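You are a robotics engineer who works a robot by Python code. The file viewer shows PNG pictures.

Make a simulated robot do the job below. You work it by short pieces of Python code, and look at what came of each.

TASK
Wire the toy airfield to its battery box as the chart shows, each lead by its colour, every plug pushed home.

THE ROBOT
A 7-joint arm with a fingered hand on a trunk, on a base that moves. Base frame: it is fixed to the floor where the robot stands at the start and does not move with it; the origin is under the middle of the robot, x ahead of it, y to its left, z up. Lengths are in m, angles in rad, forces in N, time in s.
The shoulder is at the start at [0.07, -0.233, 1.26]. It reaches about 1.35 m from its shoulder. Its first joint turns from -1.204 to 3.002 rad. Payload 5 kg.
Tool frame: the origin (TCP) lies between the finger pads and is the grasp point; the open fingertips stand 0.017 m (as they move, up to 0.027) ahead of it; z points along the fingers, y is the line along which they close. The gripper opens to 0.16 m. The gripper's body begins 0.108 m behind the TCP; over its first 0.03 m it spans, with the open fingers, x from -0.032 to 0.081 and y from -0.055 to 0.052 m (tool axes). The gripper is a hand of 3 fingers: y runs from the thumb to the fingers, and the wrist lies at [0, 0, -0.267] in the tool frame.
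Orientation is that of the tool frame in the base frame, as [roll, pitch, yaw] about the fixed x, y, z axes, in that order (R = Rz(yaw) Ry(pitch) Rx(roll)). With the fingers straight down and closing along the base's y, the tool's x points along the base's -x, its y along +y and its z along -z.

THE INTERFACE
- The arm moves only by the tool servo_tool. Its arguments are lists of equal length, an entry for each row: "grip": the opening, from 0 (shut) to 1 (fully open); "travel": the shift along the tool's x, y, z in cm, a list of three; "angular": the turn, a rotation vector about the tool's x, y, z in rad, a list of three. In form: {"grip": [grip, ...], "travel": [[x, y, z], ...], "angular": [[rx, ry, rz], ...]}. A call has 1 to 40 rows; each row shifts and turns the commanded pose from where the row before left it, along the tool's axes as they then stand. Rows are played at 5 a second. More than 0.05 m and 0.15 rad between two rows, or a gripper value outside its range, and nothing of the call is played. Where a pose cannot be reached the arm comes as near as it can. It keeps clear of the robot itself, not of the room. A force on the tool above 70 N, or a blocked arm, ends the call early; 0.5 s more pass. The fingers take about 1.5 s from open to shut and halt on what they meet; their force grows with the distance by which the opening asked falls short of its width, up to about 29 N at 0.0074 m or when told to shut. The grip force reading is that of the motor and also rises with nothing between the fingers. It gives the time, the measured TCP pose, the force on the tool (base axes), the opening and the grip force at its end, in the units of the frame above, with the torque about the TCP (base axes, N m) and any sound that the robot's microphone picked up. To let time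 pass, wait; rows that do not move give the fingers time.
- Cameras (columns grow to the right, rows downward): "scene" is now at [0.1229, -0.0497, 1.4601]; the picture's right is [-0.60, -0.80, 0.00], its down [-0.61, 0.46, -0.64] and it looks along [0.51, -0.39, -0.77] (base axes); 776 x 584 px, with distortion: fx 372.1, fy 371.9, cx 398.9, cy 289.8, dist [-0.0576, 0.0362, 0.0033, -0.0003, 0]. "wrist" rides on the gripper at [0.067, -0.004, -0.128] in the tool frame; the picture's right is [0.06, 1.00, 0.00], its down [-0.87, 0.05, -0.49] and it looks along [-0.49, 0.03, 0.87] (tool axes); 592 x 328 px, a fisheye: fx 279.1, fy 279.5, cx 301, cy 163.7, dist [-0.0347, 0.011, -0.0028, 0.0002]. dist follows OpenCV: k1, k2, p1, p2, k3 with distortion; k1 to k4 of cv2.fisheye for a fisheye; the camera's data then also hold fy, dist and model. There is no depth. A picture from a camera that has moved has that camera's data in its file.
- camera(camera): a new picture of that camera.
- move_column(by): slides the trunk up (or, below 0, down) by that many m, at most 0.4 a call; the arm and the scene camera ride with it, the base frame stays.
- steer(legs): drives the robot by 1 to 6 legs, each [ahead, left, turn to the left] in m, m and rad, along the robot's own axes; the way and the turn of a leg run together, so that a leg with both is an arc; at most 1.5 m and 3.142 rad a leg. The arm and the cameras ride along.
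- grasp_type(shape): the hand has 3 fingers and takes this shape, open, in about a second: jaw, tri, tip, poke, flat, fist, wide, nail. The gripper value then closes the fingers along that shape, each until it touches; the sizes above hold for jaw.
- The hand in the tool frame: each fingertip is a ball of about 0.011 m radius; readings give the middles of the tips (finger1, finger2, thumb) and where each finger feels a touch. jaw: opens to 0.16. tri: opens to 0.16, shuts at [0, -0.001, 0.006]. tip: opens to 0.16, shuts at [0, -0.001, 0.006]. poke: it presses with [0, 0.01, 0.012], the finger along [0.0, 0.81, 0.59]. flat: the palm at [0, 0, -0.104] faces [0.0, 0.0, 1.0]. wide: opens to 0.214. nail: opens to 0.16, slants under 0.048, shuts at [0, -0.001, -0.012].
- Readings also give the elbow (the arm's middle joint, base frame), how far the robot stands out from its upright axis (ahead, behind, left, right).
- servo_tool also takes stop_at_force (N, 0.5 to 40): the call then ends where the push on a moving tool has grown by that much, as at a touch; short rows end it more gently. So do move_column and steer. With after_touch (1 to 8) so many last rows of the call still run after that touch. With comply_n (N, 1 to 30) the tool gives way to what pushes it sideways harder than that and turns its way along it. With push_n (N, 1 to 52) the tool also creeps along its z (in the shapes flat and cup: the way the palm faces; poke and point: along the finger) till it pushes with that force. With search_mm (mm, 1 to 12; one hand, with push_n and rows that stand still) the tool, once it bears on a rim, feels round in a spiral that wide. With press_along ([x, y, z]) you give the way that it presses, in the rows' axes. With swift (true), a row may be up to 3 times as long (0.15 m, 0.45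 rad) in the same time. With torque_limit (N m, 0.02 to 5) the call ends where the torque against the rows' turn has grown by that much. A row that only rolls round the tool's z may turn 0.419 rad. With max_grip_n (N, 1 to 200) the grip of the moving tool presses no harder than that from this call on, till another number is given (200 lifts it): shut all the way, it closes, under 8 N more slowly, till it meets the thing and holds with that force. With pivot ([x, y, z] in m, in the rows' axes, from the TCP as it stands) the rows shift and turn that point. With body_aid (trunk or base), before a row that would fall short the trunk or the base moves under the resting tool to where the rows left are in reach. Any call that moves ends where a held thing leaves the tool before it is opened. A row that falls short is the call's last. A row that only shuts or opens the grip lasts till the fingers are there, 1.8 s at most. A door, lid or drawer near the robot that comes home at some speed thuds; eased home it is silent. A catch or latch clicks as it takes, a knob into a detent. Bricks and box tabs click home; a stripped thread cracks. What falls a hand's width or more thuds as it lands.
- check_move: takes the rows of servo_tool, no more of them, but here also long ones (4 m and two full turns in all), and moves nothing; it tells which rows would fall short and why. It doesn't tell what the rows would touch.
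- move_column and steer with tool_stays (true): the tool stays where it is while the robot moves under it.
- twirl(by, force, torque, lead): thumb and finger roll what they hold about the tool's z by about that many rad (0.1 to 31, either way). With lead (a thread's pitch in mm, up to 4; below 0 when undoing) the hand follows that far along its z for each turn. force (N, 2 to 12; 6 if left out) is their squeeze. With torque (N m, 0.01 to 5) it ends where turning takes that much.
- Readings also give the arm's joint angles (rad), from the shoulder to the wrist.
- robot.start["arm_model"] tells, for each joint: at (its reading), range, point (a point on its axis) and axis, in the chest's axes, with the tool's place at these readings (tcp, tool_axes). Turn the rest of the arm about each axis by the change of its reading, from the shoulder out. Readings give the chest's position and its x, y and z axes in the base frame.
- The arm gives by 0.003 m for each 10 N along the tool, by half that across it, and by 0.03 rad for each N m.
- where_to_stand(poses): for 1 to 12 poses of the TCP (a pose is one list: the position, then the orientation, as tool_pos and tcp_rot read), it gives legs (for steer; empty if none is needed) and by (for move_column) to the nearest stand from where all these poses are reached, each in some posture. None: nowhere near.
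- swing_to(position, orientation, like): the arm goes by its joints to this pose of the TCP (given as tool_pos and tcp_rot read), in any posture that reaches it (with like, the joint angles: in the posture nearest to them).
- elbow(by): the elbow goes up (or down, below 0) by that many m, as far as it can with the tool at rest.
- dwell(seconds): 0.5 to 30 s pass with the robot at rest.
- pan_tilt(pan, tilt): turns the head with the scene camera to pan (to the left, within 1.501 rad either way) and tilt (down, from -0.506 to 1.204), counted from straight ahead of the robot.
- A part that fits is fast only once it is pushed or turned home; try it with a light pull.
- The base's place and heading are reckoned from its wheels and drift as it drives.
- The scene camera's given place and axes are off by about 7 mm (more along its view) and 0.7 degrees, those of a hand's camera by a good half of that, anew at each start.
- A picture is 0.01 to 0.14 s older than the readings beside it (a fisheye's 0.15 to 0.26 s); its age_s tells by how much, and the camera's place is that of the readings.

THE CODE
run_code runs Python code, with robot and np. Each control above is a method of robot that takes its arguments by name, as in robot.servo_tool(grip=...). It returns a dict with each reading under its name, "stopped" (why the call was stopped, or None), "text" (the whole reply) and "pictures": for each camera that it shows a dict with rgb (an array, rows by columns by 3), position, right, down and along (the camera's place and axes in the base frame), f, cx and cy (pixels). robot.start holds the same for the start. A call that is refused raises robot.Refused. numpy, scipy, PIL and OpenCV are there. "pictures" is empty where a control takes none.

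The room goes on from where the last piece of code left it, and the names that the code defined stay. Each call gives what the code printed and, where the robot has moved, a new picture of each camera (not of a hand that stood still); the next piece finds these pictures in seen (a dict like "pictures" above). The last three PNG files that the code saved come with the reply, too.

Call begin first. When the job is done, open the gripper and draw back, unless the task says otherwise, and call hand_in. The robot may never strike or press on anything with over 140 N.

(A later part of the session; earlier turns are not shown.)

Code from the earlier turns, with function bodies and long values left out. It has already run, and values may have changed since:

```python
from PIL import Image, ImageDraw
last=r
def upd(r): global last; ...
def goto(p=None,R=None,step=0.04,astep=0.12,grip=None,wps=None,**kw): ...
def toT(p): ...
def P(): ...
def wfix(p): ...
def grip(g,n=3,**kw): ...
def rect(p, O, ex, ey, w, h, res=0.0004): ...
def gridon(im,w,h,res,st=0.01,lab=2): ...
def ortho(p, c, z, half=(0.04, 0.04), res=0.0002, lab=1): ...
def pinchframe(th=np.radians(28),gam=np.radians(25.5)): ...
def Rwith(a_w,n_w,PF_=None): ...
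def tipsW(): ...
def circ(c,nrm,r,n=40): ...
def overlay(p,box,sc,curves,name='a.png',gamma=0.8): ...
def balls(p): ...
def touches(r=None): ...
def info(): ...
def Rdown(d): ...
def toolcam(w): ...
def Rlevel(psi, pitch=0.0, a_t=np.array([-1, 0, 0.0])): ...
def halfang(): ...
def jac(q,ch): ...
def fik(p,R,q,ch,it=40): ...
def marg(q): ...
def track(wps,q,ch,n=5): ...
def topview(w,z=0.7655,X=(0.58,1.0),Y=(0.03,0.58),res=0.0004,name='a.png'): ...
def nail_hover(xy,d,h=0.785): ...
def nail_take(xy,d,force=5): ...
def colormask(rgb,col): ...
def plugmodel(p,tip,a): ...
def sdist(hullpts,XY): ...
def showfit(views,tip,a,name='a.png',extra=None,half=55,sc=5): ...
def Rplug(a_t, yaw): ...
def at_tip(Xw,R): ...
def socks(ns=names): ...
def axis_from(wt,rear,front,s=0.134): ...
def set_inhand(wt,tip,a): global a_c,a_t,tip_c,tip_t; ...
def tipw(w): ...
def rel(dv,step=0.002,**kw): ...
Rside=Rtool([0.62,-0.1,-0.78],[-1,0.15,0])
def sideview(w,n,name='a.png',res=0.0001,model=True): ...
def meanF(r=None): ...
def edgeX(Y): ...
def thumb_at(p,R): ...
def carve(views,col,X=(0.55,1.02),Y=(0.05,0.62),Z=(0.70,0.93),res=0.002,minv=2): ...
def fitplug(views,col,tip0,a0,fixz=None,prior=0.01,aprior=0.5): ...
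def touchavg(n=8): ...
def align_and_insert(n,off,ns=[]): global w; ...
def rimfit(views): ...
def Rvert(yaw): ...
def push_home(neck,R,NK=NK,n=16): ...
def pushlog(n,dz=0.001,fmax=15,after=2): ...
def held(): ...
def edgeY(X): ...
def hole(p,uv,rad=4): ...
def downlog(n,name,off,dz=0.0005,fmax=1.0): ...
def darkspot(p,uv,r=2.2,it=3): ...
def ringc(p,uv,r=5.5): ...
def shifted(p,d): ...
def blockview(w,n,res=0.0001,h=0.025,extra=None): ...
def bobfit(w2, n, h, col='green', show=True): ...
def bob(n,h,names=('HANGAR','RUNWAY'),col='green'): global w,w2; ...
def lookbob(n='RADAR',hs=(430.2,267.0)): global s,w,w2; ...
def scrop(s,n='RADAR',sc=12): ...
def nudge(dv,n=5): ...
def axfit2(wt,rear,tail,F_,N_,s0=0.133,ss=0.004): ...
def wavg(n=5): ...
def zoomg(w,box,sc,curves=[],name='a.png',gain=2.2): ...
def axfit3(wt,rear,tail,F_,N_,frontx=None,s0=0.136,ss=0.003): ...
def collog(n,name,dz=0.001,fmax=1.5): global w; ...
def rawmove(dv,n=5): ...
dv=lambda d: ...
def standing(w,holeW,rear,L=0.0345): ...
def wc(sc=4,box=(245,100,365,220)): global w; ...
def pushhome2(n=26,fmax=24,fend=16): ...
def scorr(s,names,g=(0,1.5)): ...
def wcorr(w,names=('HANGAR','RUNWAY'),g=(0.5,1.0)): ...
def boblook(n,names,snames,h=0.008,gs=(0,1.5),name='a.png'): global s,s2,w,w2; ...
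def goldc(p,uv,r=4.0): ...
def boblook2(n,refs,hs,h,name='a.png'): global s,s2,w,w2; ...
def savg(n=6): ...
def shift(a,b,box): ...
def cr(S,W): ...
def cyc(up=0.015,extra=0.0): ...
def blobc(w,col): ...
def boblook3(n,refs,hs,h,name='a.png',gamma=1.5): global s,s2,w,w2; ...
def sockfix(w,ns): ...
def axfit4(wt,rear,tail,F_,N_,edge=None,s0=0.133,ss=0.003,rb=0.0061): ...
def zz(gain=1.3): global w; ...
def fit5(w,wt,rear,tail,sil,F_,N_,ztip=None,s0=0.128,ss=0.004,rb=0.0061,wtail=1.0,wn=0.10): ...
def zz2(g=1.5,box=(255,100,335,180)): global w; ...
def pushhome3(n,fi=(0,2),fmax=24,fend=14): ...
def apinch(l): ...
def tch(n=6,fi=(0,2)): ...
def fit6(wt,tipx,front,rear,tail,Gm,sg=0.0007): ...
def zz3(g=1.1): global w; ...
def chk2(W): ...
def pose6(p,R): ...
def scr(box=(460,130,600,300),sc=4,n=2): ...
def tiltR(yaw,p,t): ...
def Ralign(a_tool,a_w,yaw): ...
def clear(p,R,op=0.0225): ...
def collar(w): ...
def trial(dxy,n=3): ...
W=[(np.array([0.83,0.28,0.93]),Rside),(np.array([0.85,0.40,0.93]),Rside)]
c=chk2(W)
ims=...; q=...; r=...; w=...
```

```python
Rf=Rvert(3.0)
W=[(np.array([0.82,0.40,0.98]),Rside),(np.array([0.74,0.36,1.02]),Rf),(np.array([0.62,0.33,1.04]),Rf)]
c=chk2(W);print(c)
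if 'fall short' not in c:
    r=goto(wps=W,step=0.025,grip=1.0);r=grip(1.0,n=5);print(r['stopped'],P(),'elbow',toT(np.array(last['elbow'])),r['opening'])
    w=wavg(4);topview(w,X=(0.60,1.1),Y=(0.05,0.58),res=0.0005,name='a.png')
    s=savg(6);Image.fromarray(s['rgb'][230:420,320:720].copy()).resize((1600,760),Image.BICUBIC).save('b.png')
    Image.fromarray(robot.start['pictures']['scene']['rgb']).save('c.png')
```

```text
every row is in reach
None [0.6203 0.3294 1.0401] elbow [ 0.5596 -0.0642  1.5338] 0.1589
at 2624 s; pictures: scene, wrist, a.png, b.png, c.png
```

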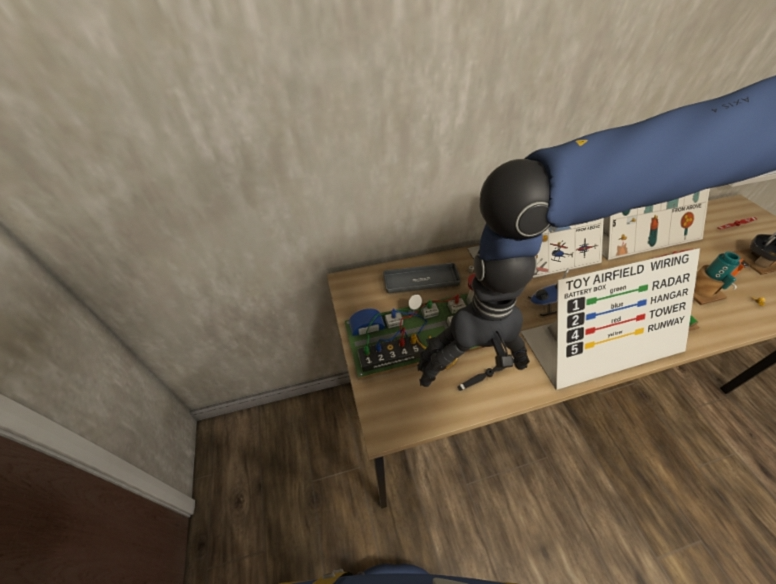

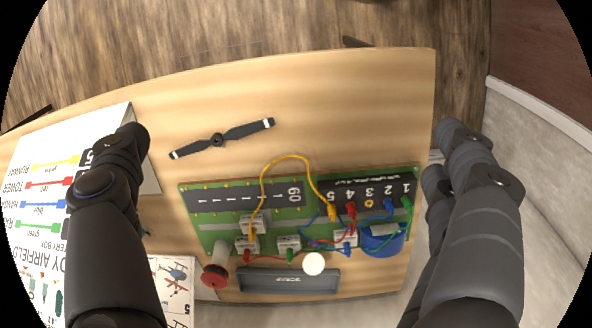

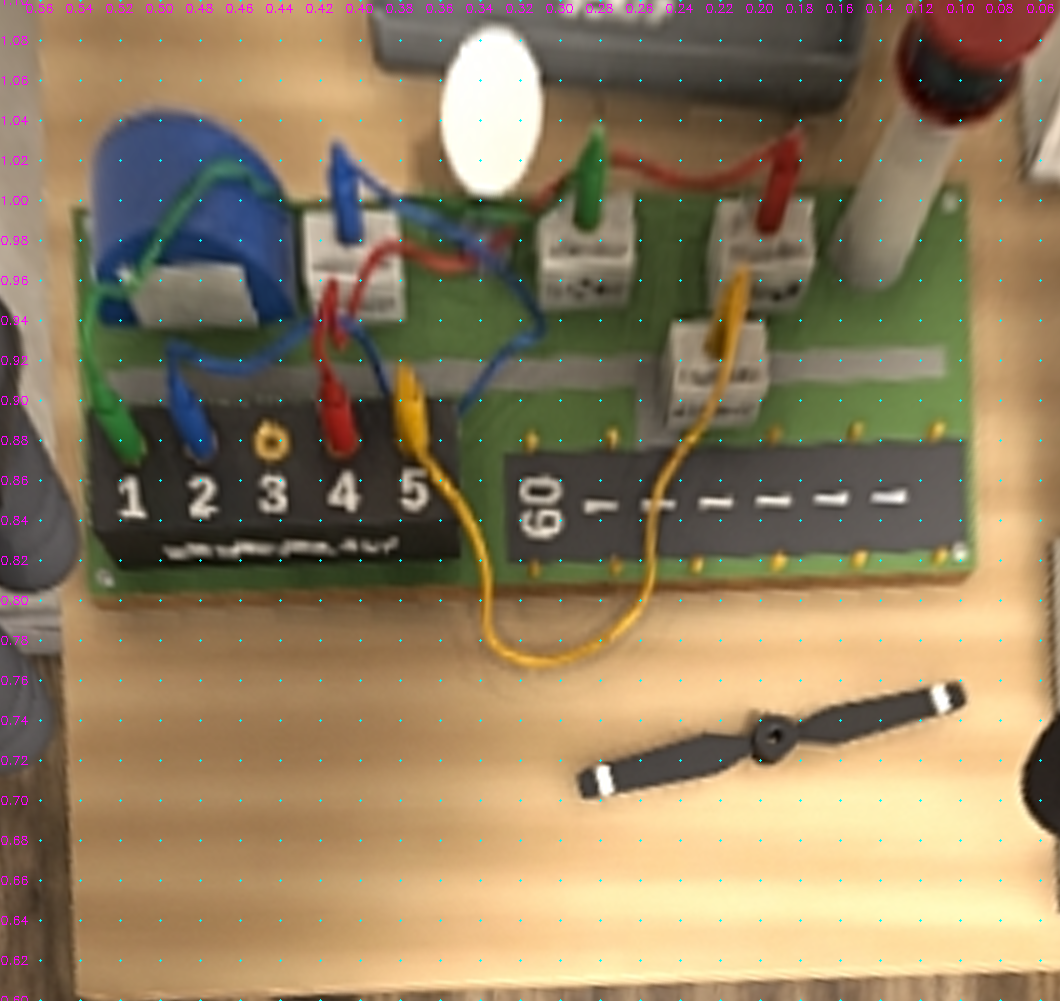

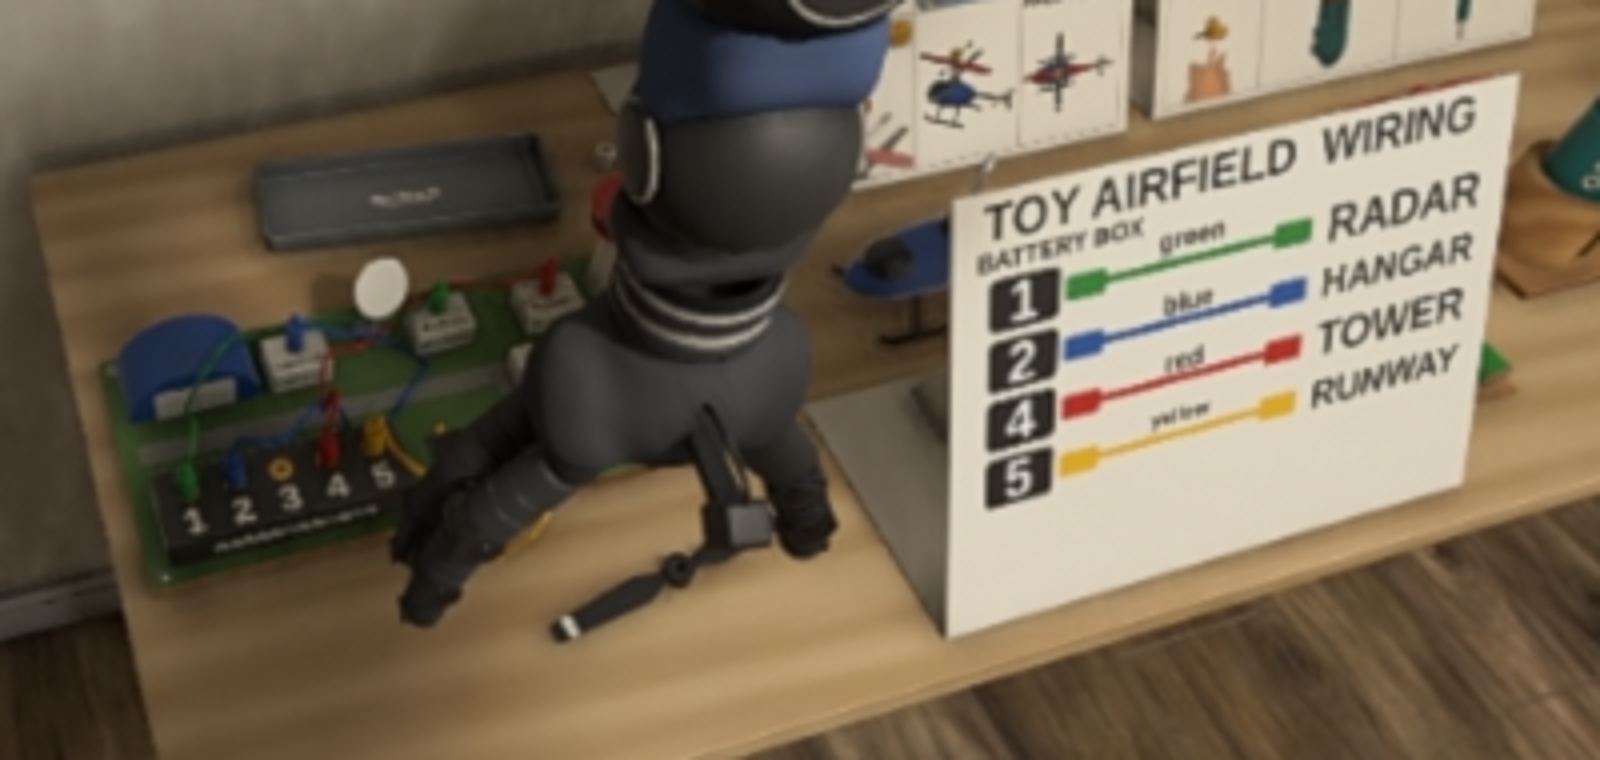

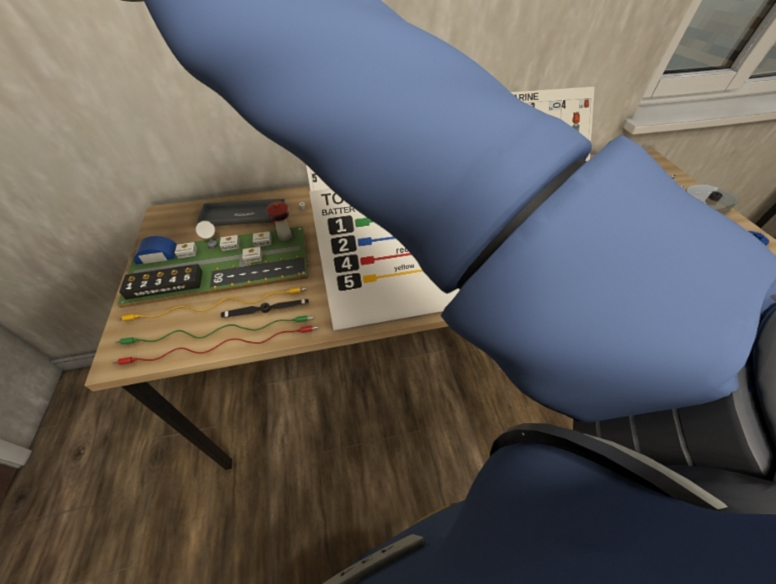

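```python
r=upd(robot.dwell(seconds=5));print([l for l in r['text'].split('\n') if 'heard' in l], r['opening'], meanF())
w2=wavg(4);topview(w2,X=(0.60,1.1),Y=(0.05,0.58),res=0.0005,name='a.png')
```

```text
[] 0.1589 [ 0.1 -0.  -0.1]
at 2629 s; pictures: scene, wrist, a.png
```

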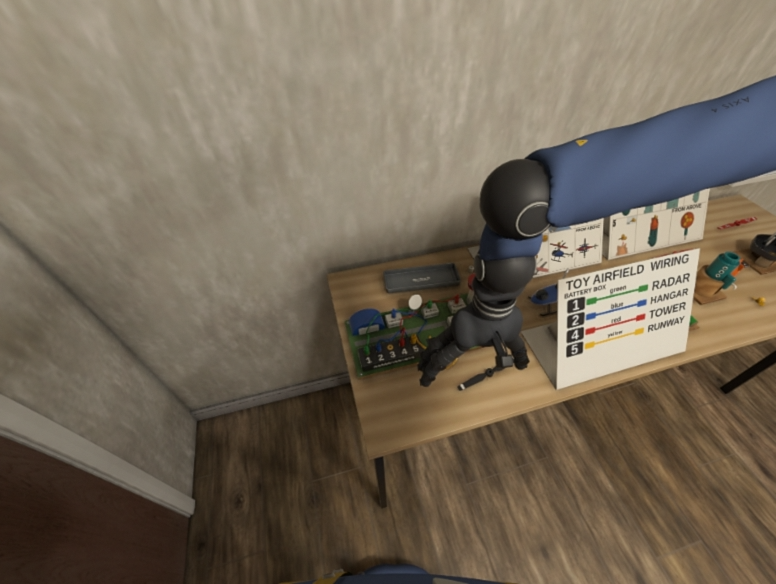

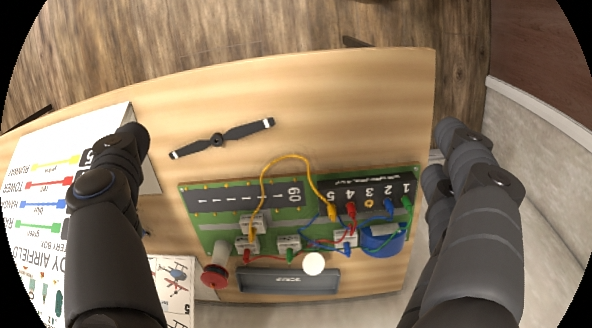

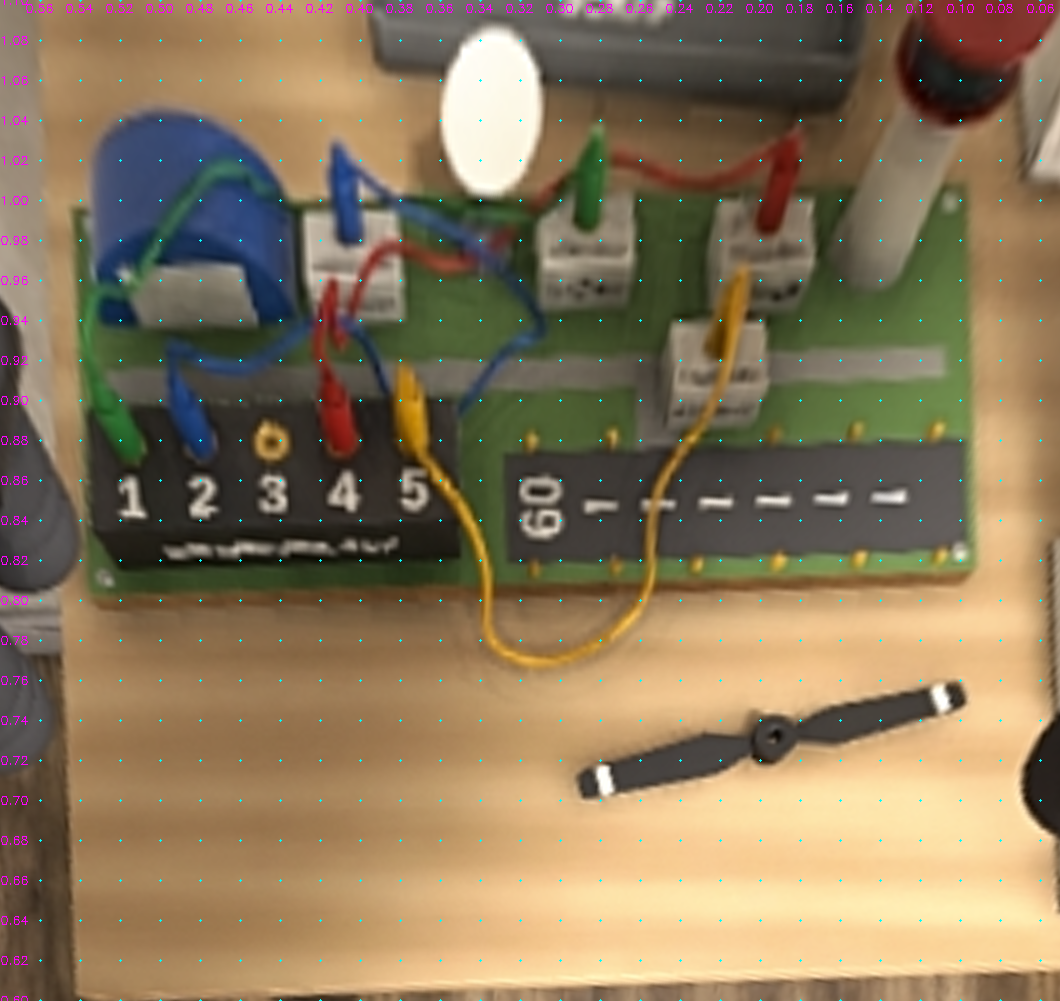

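Request:
hand_in()

```text
Handed in.
```

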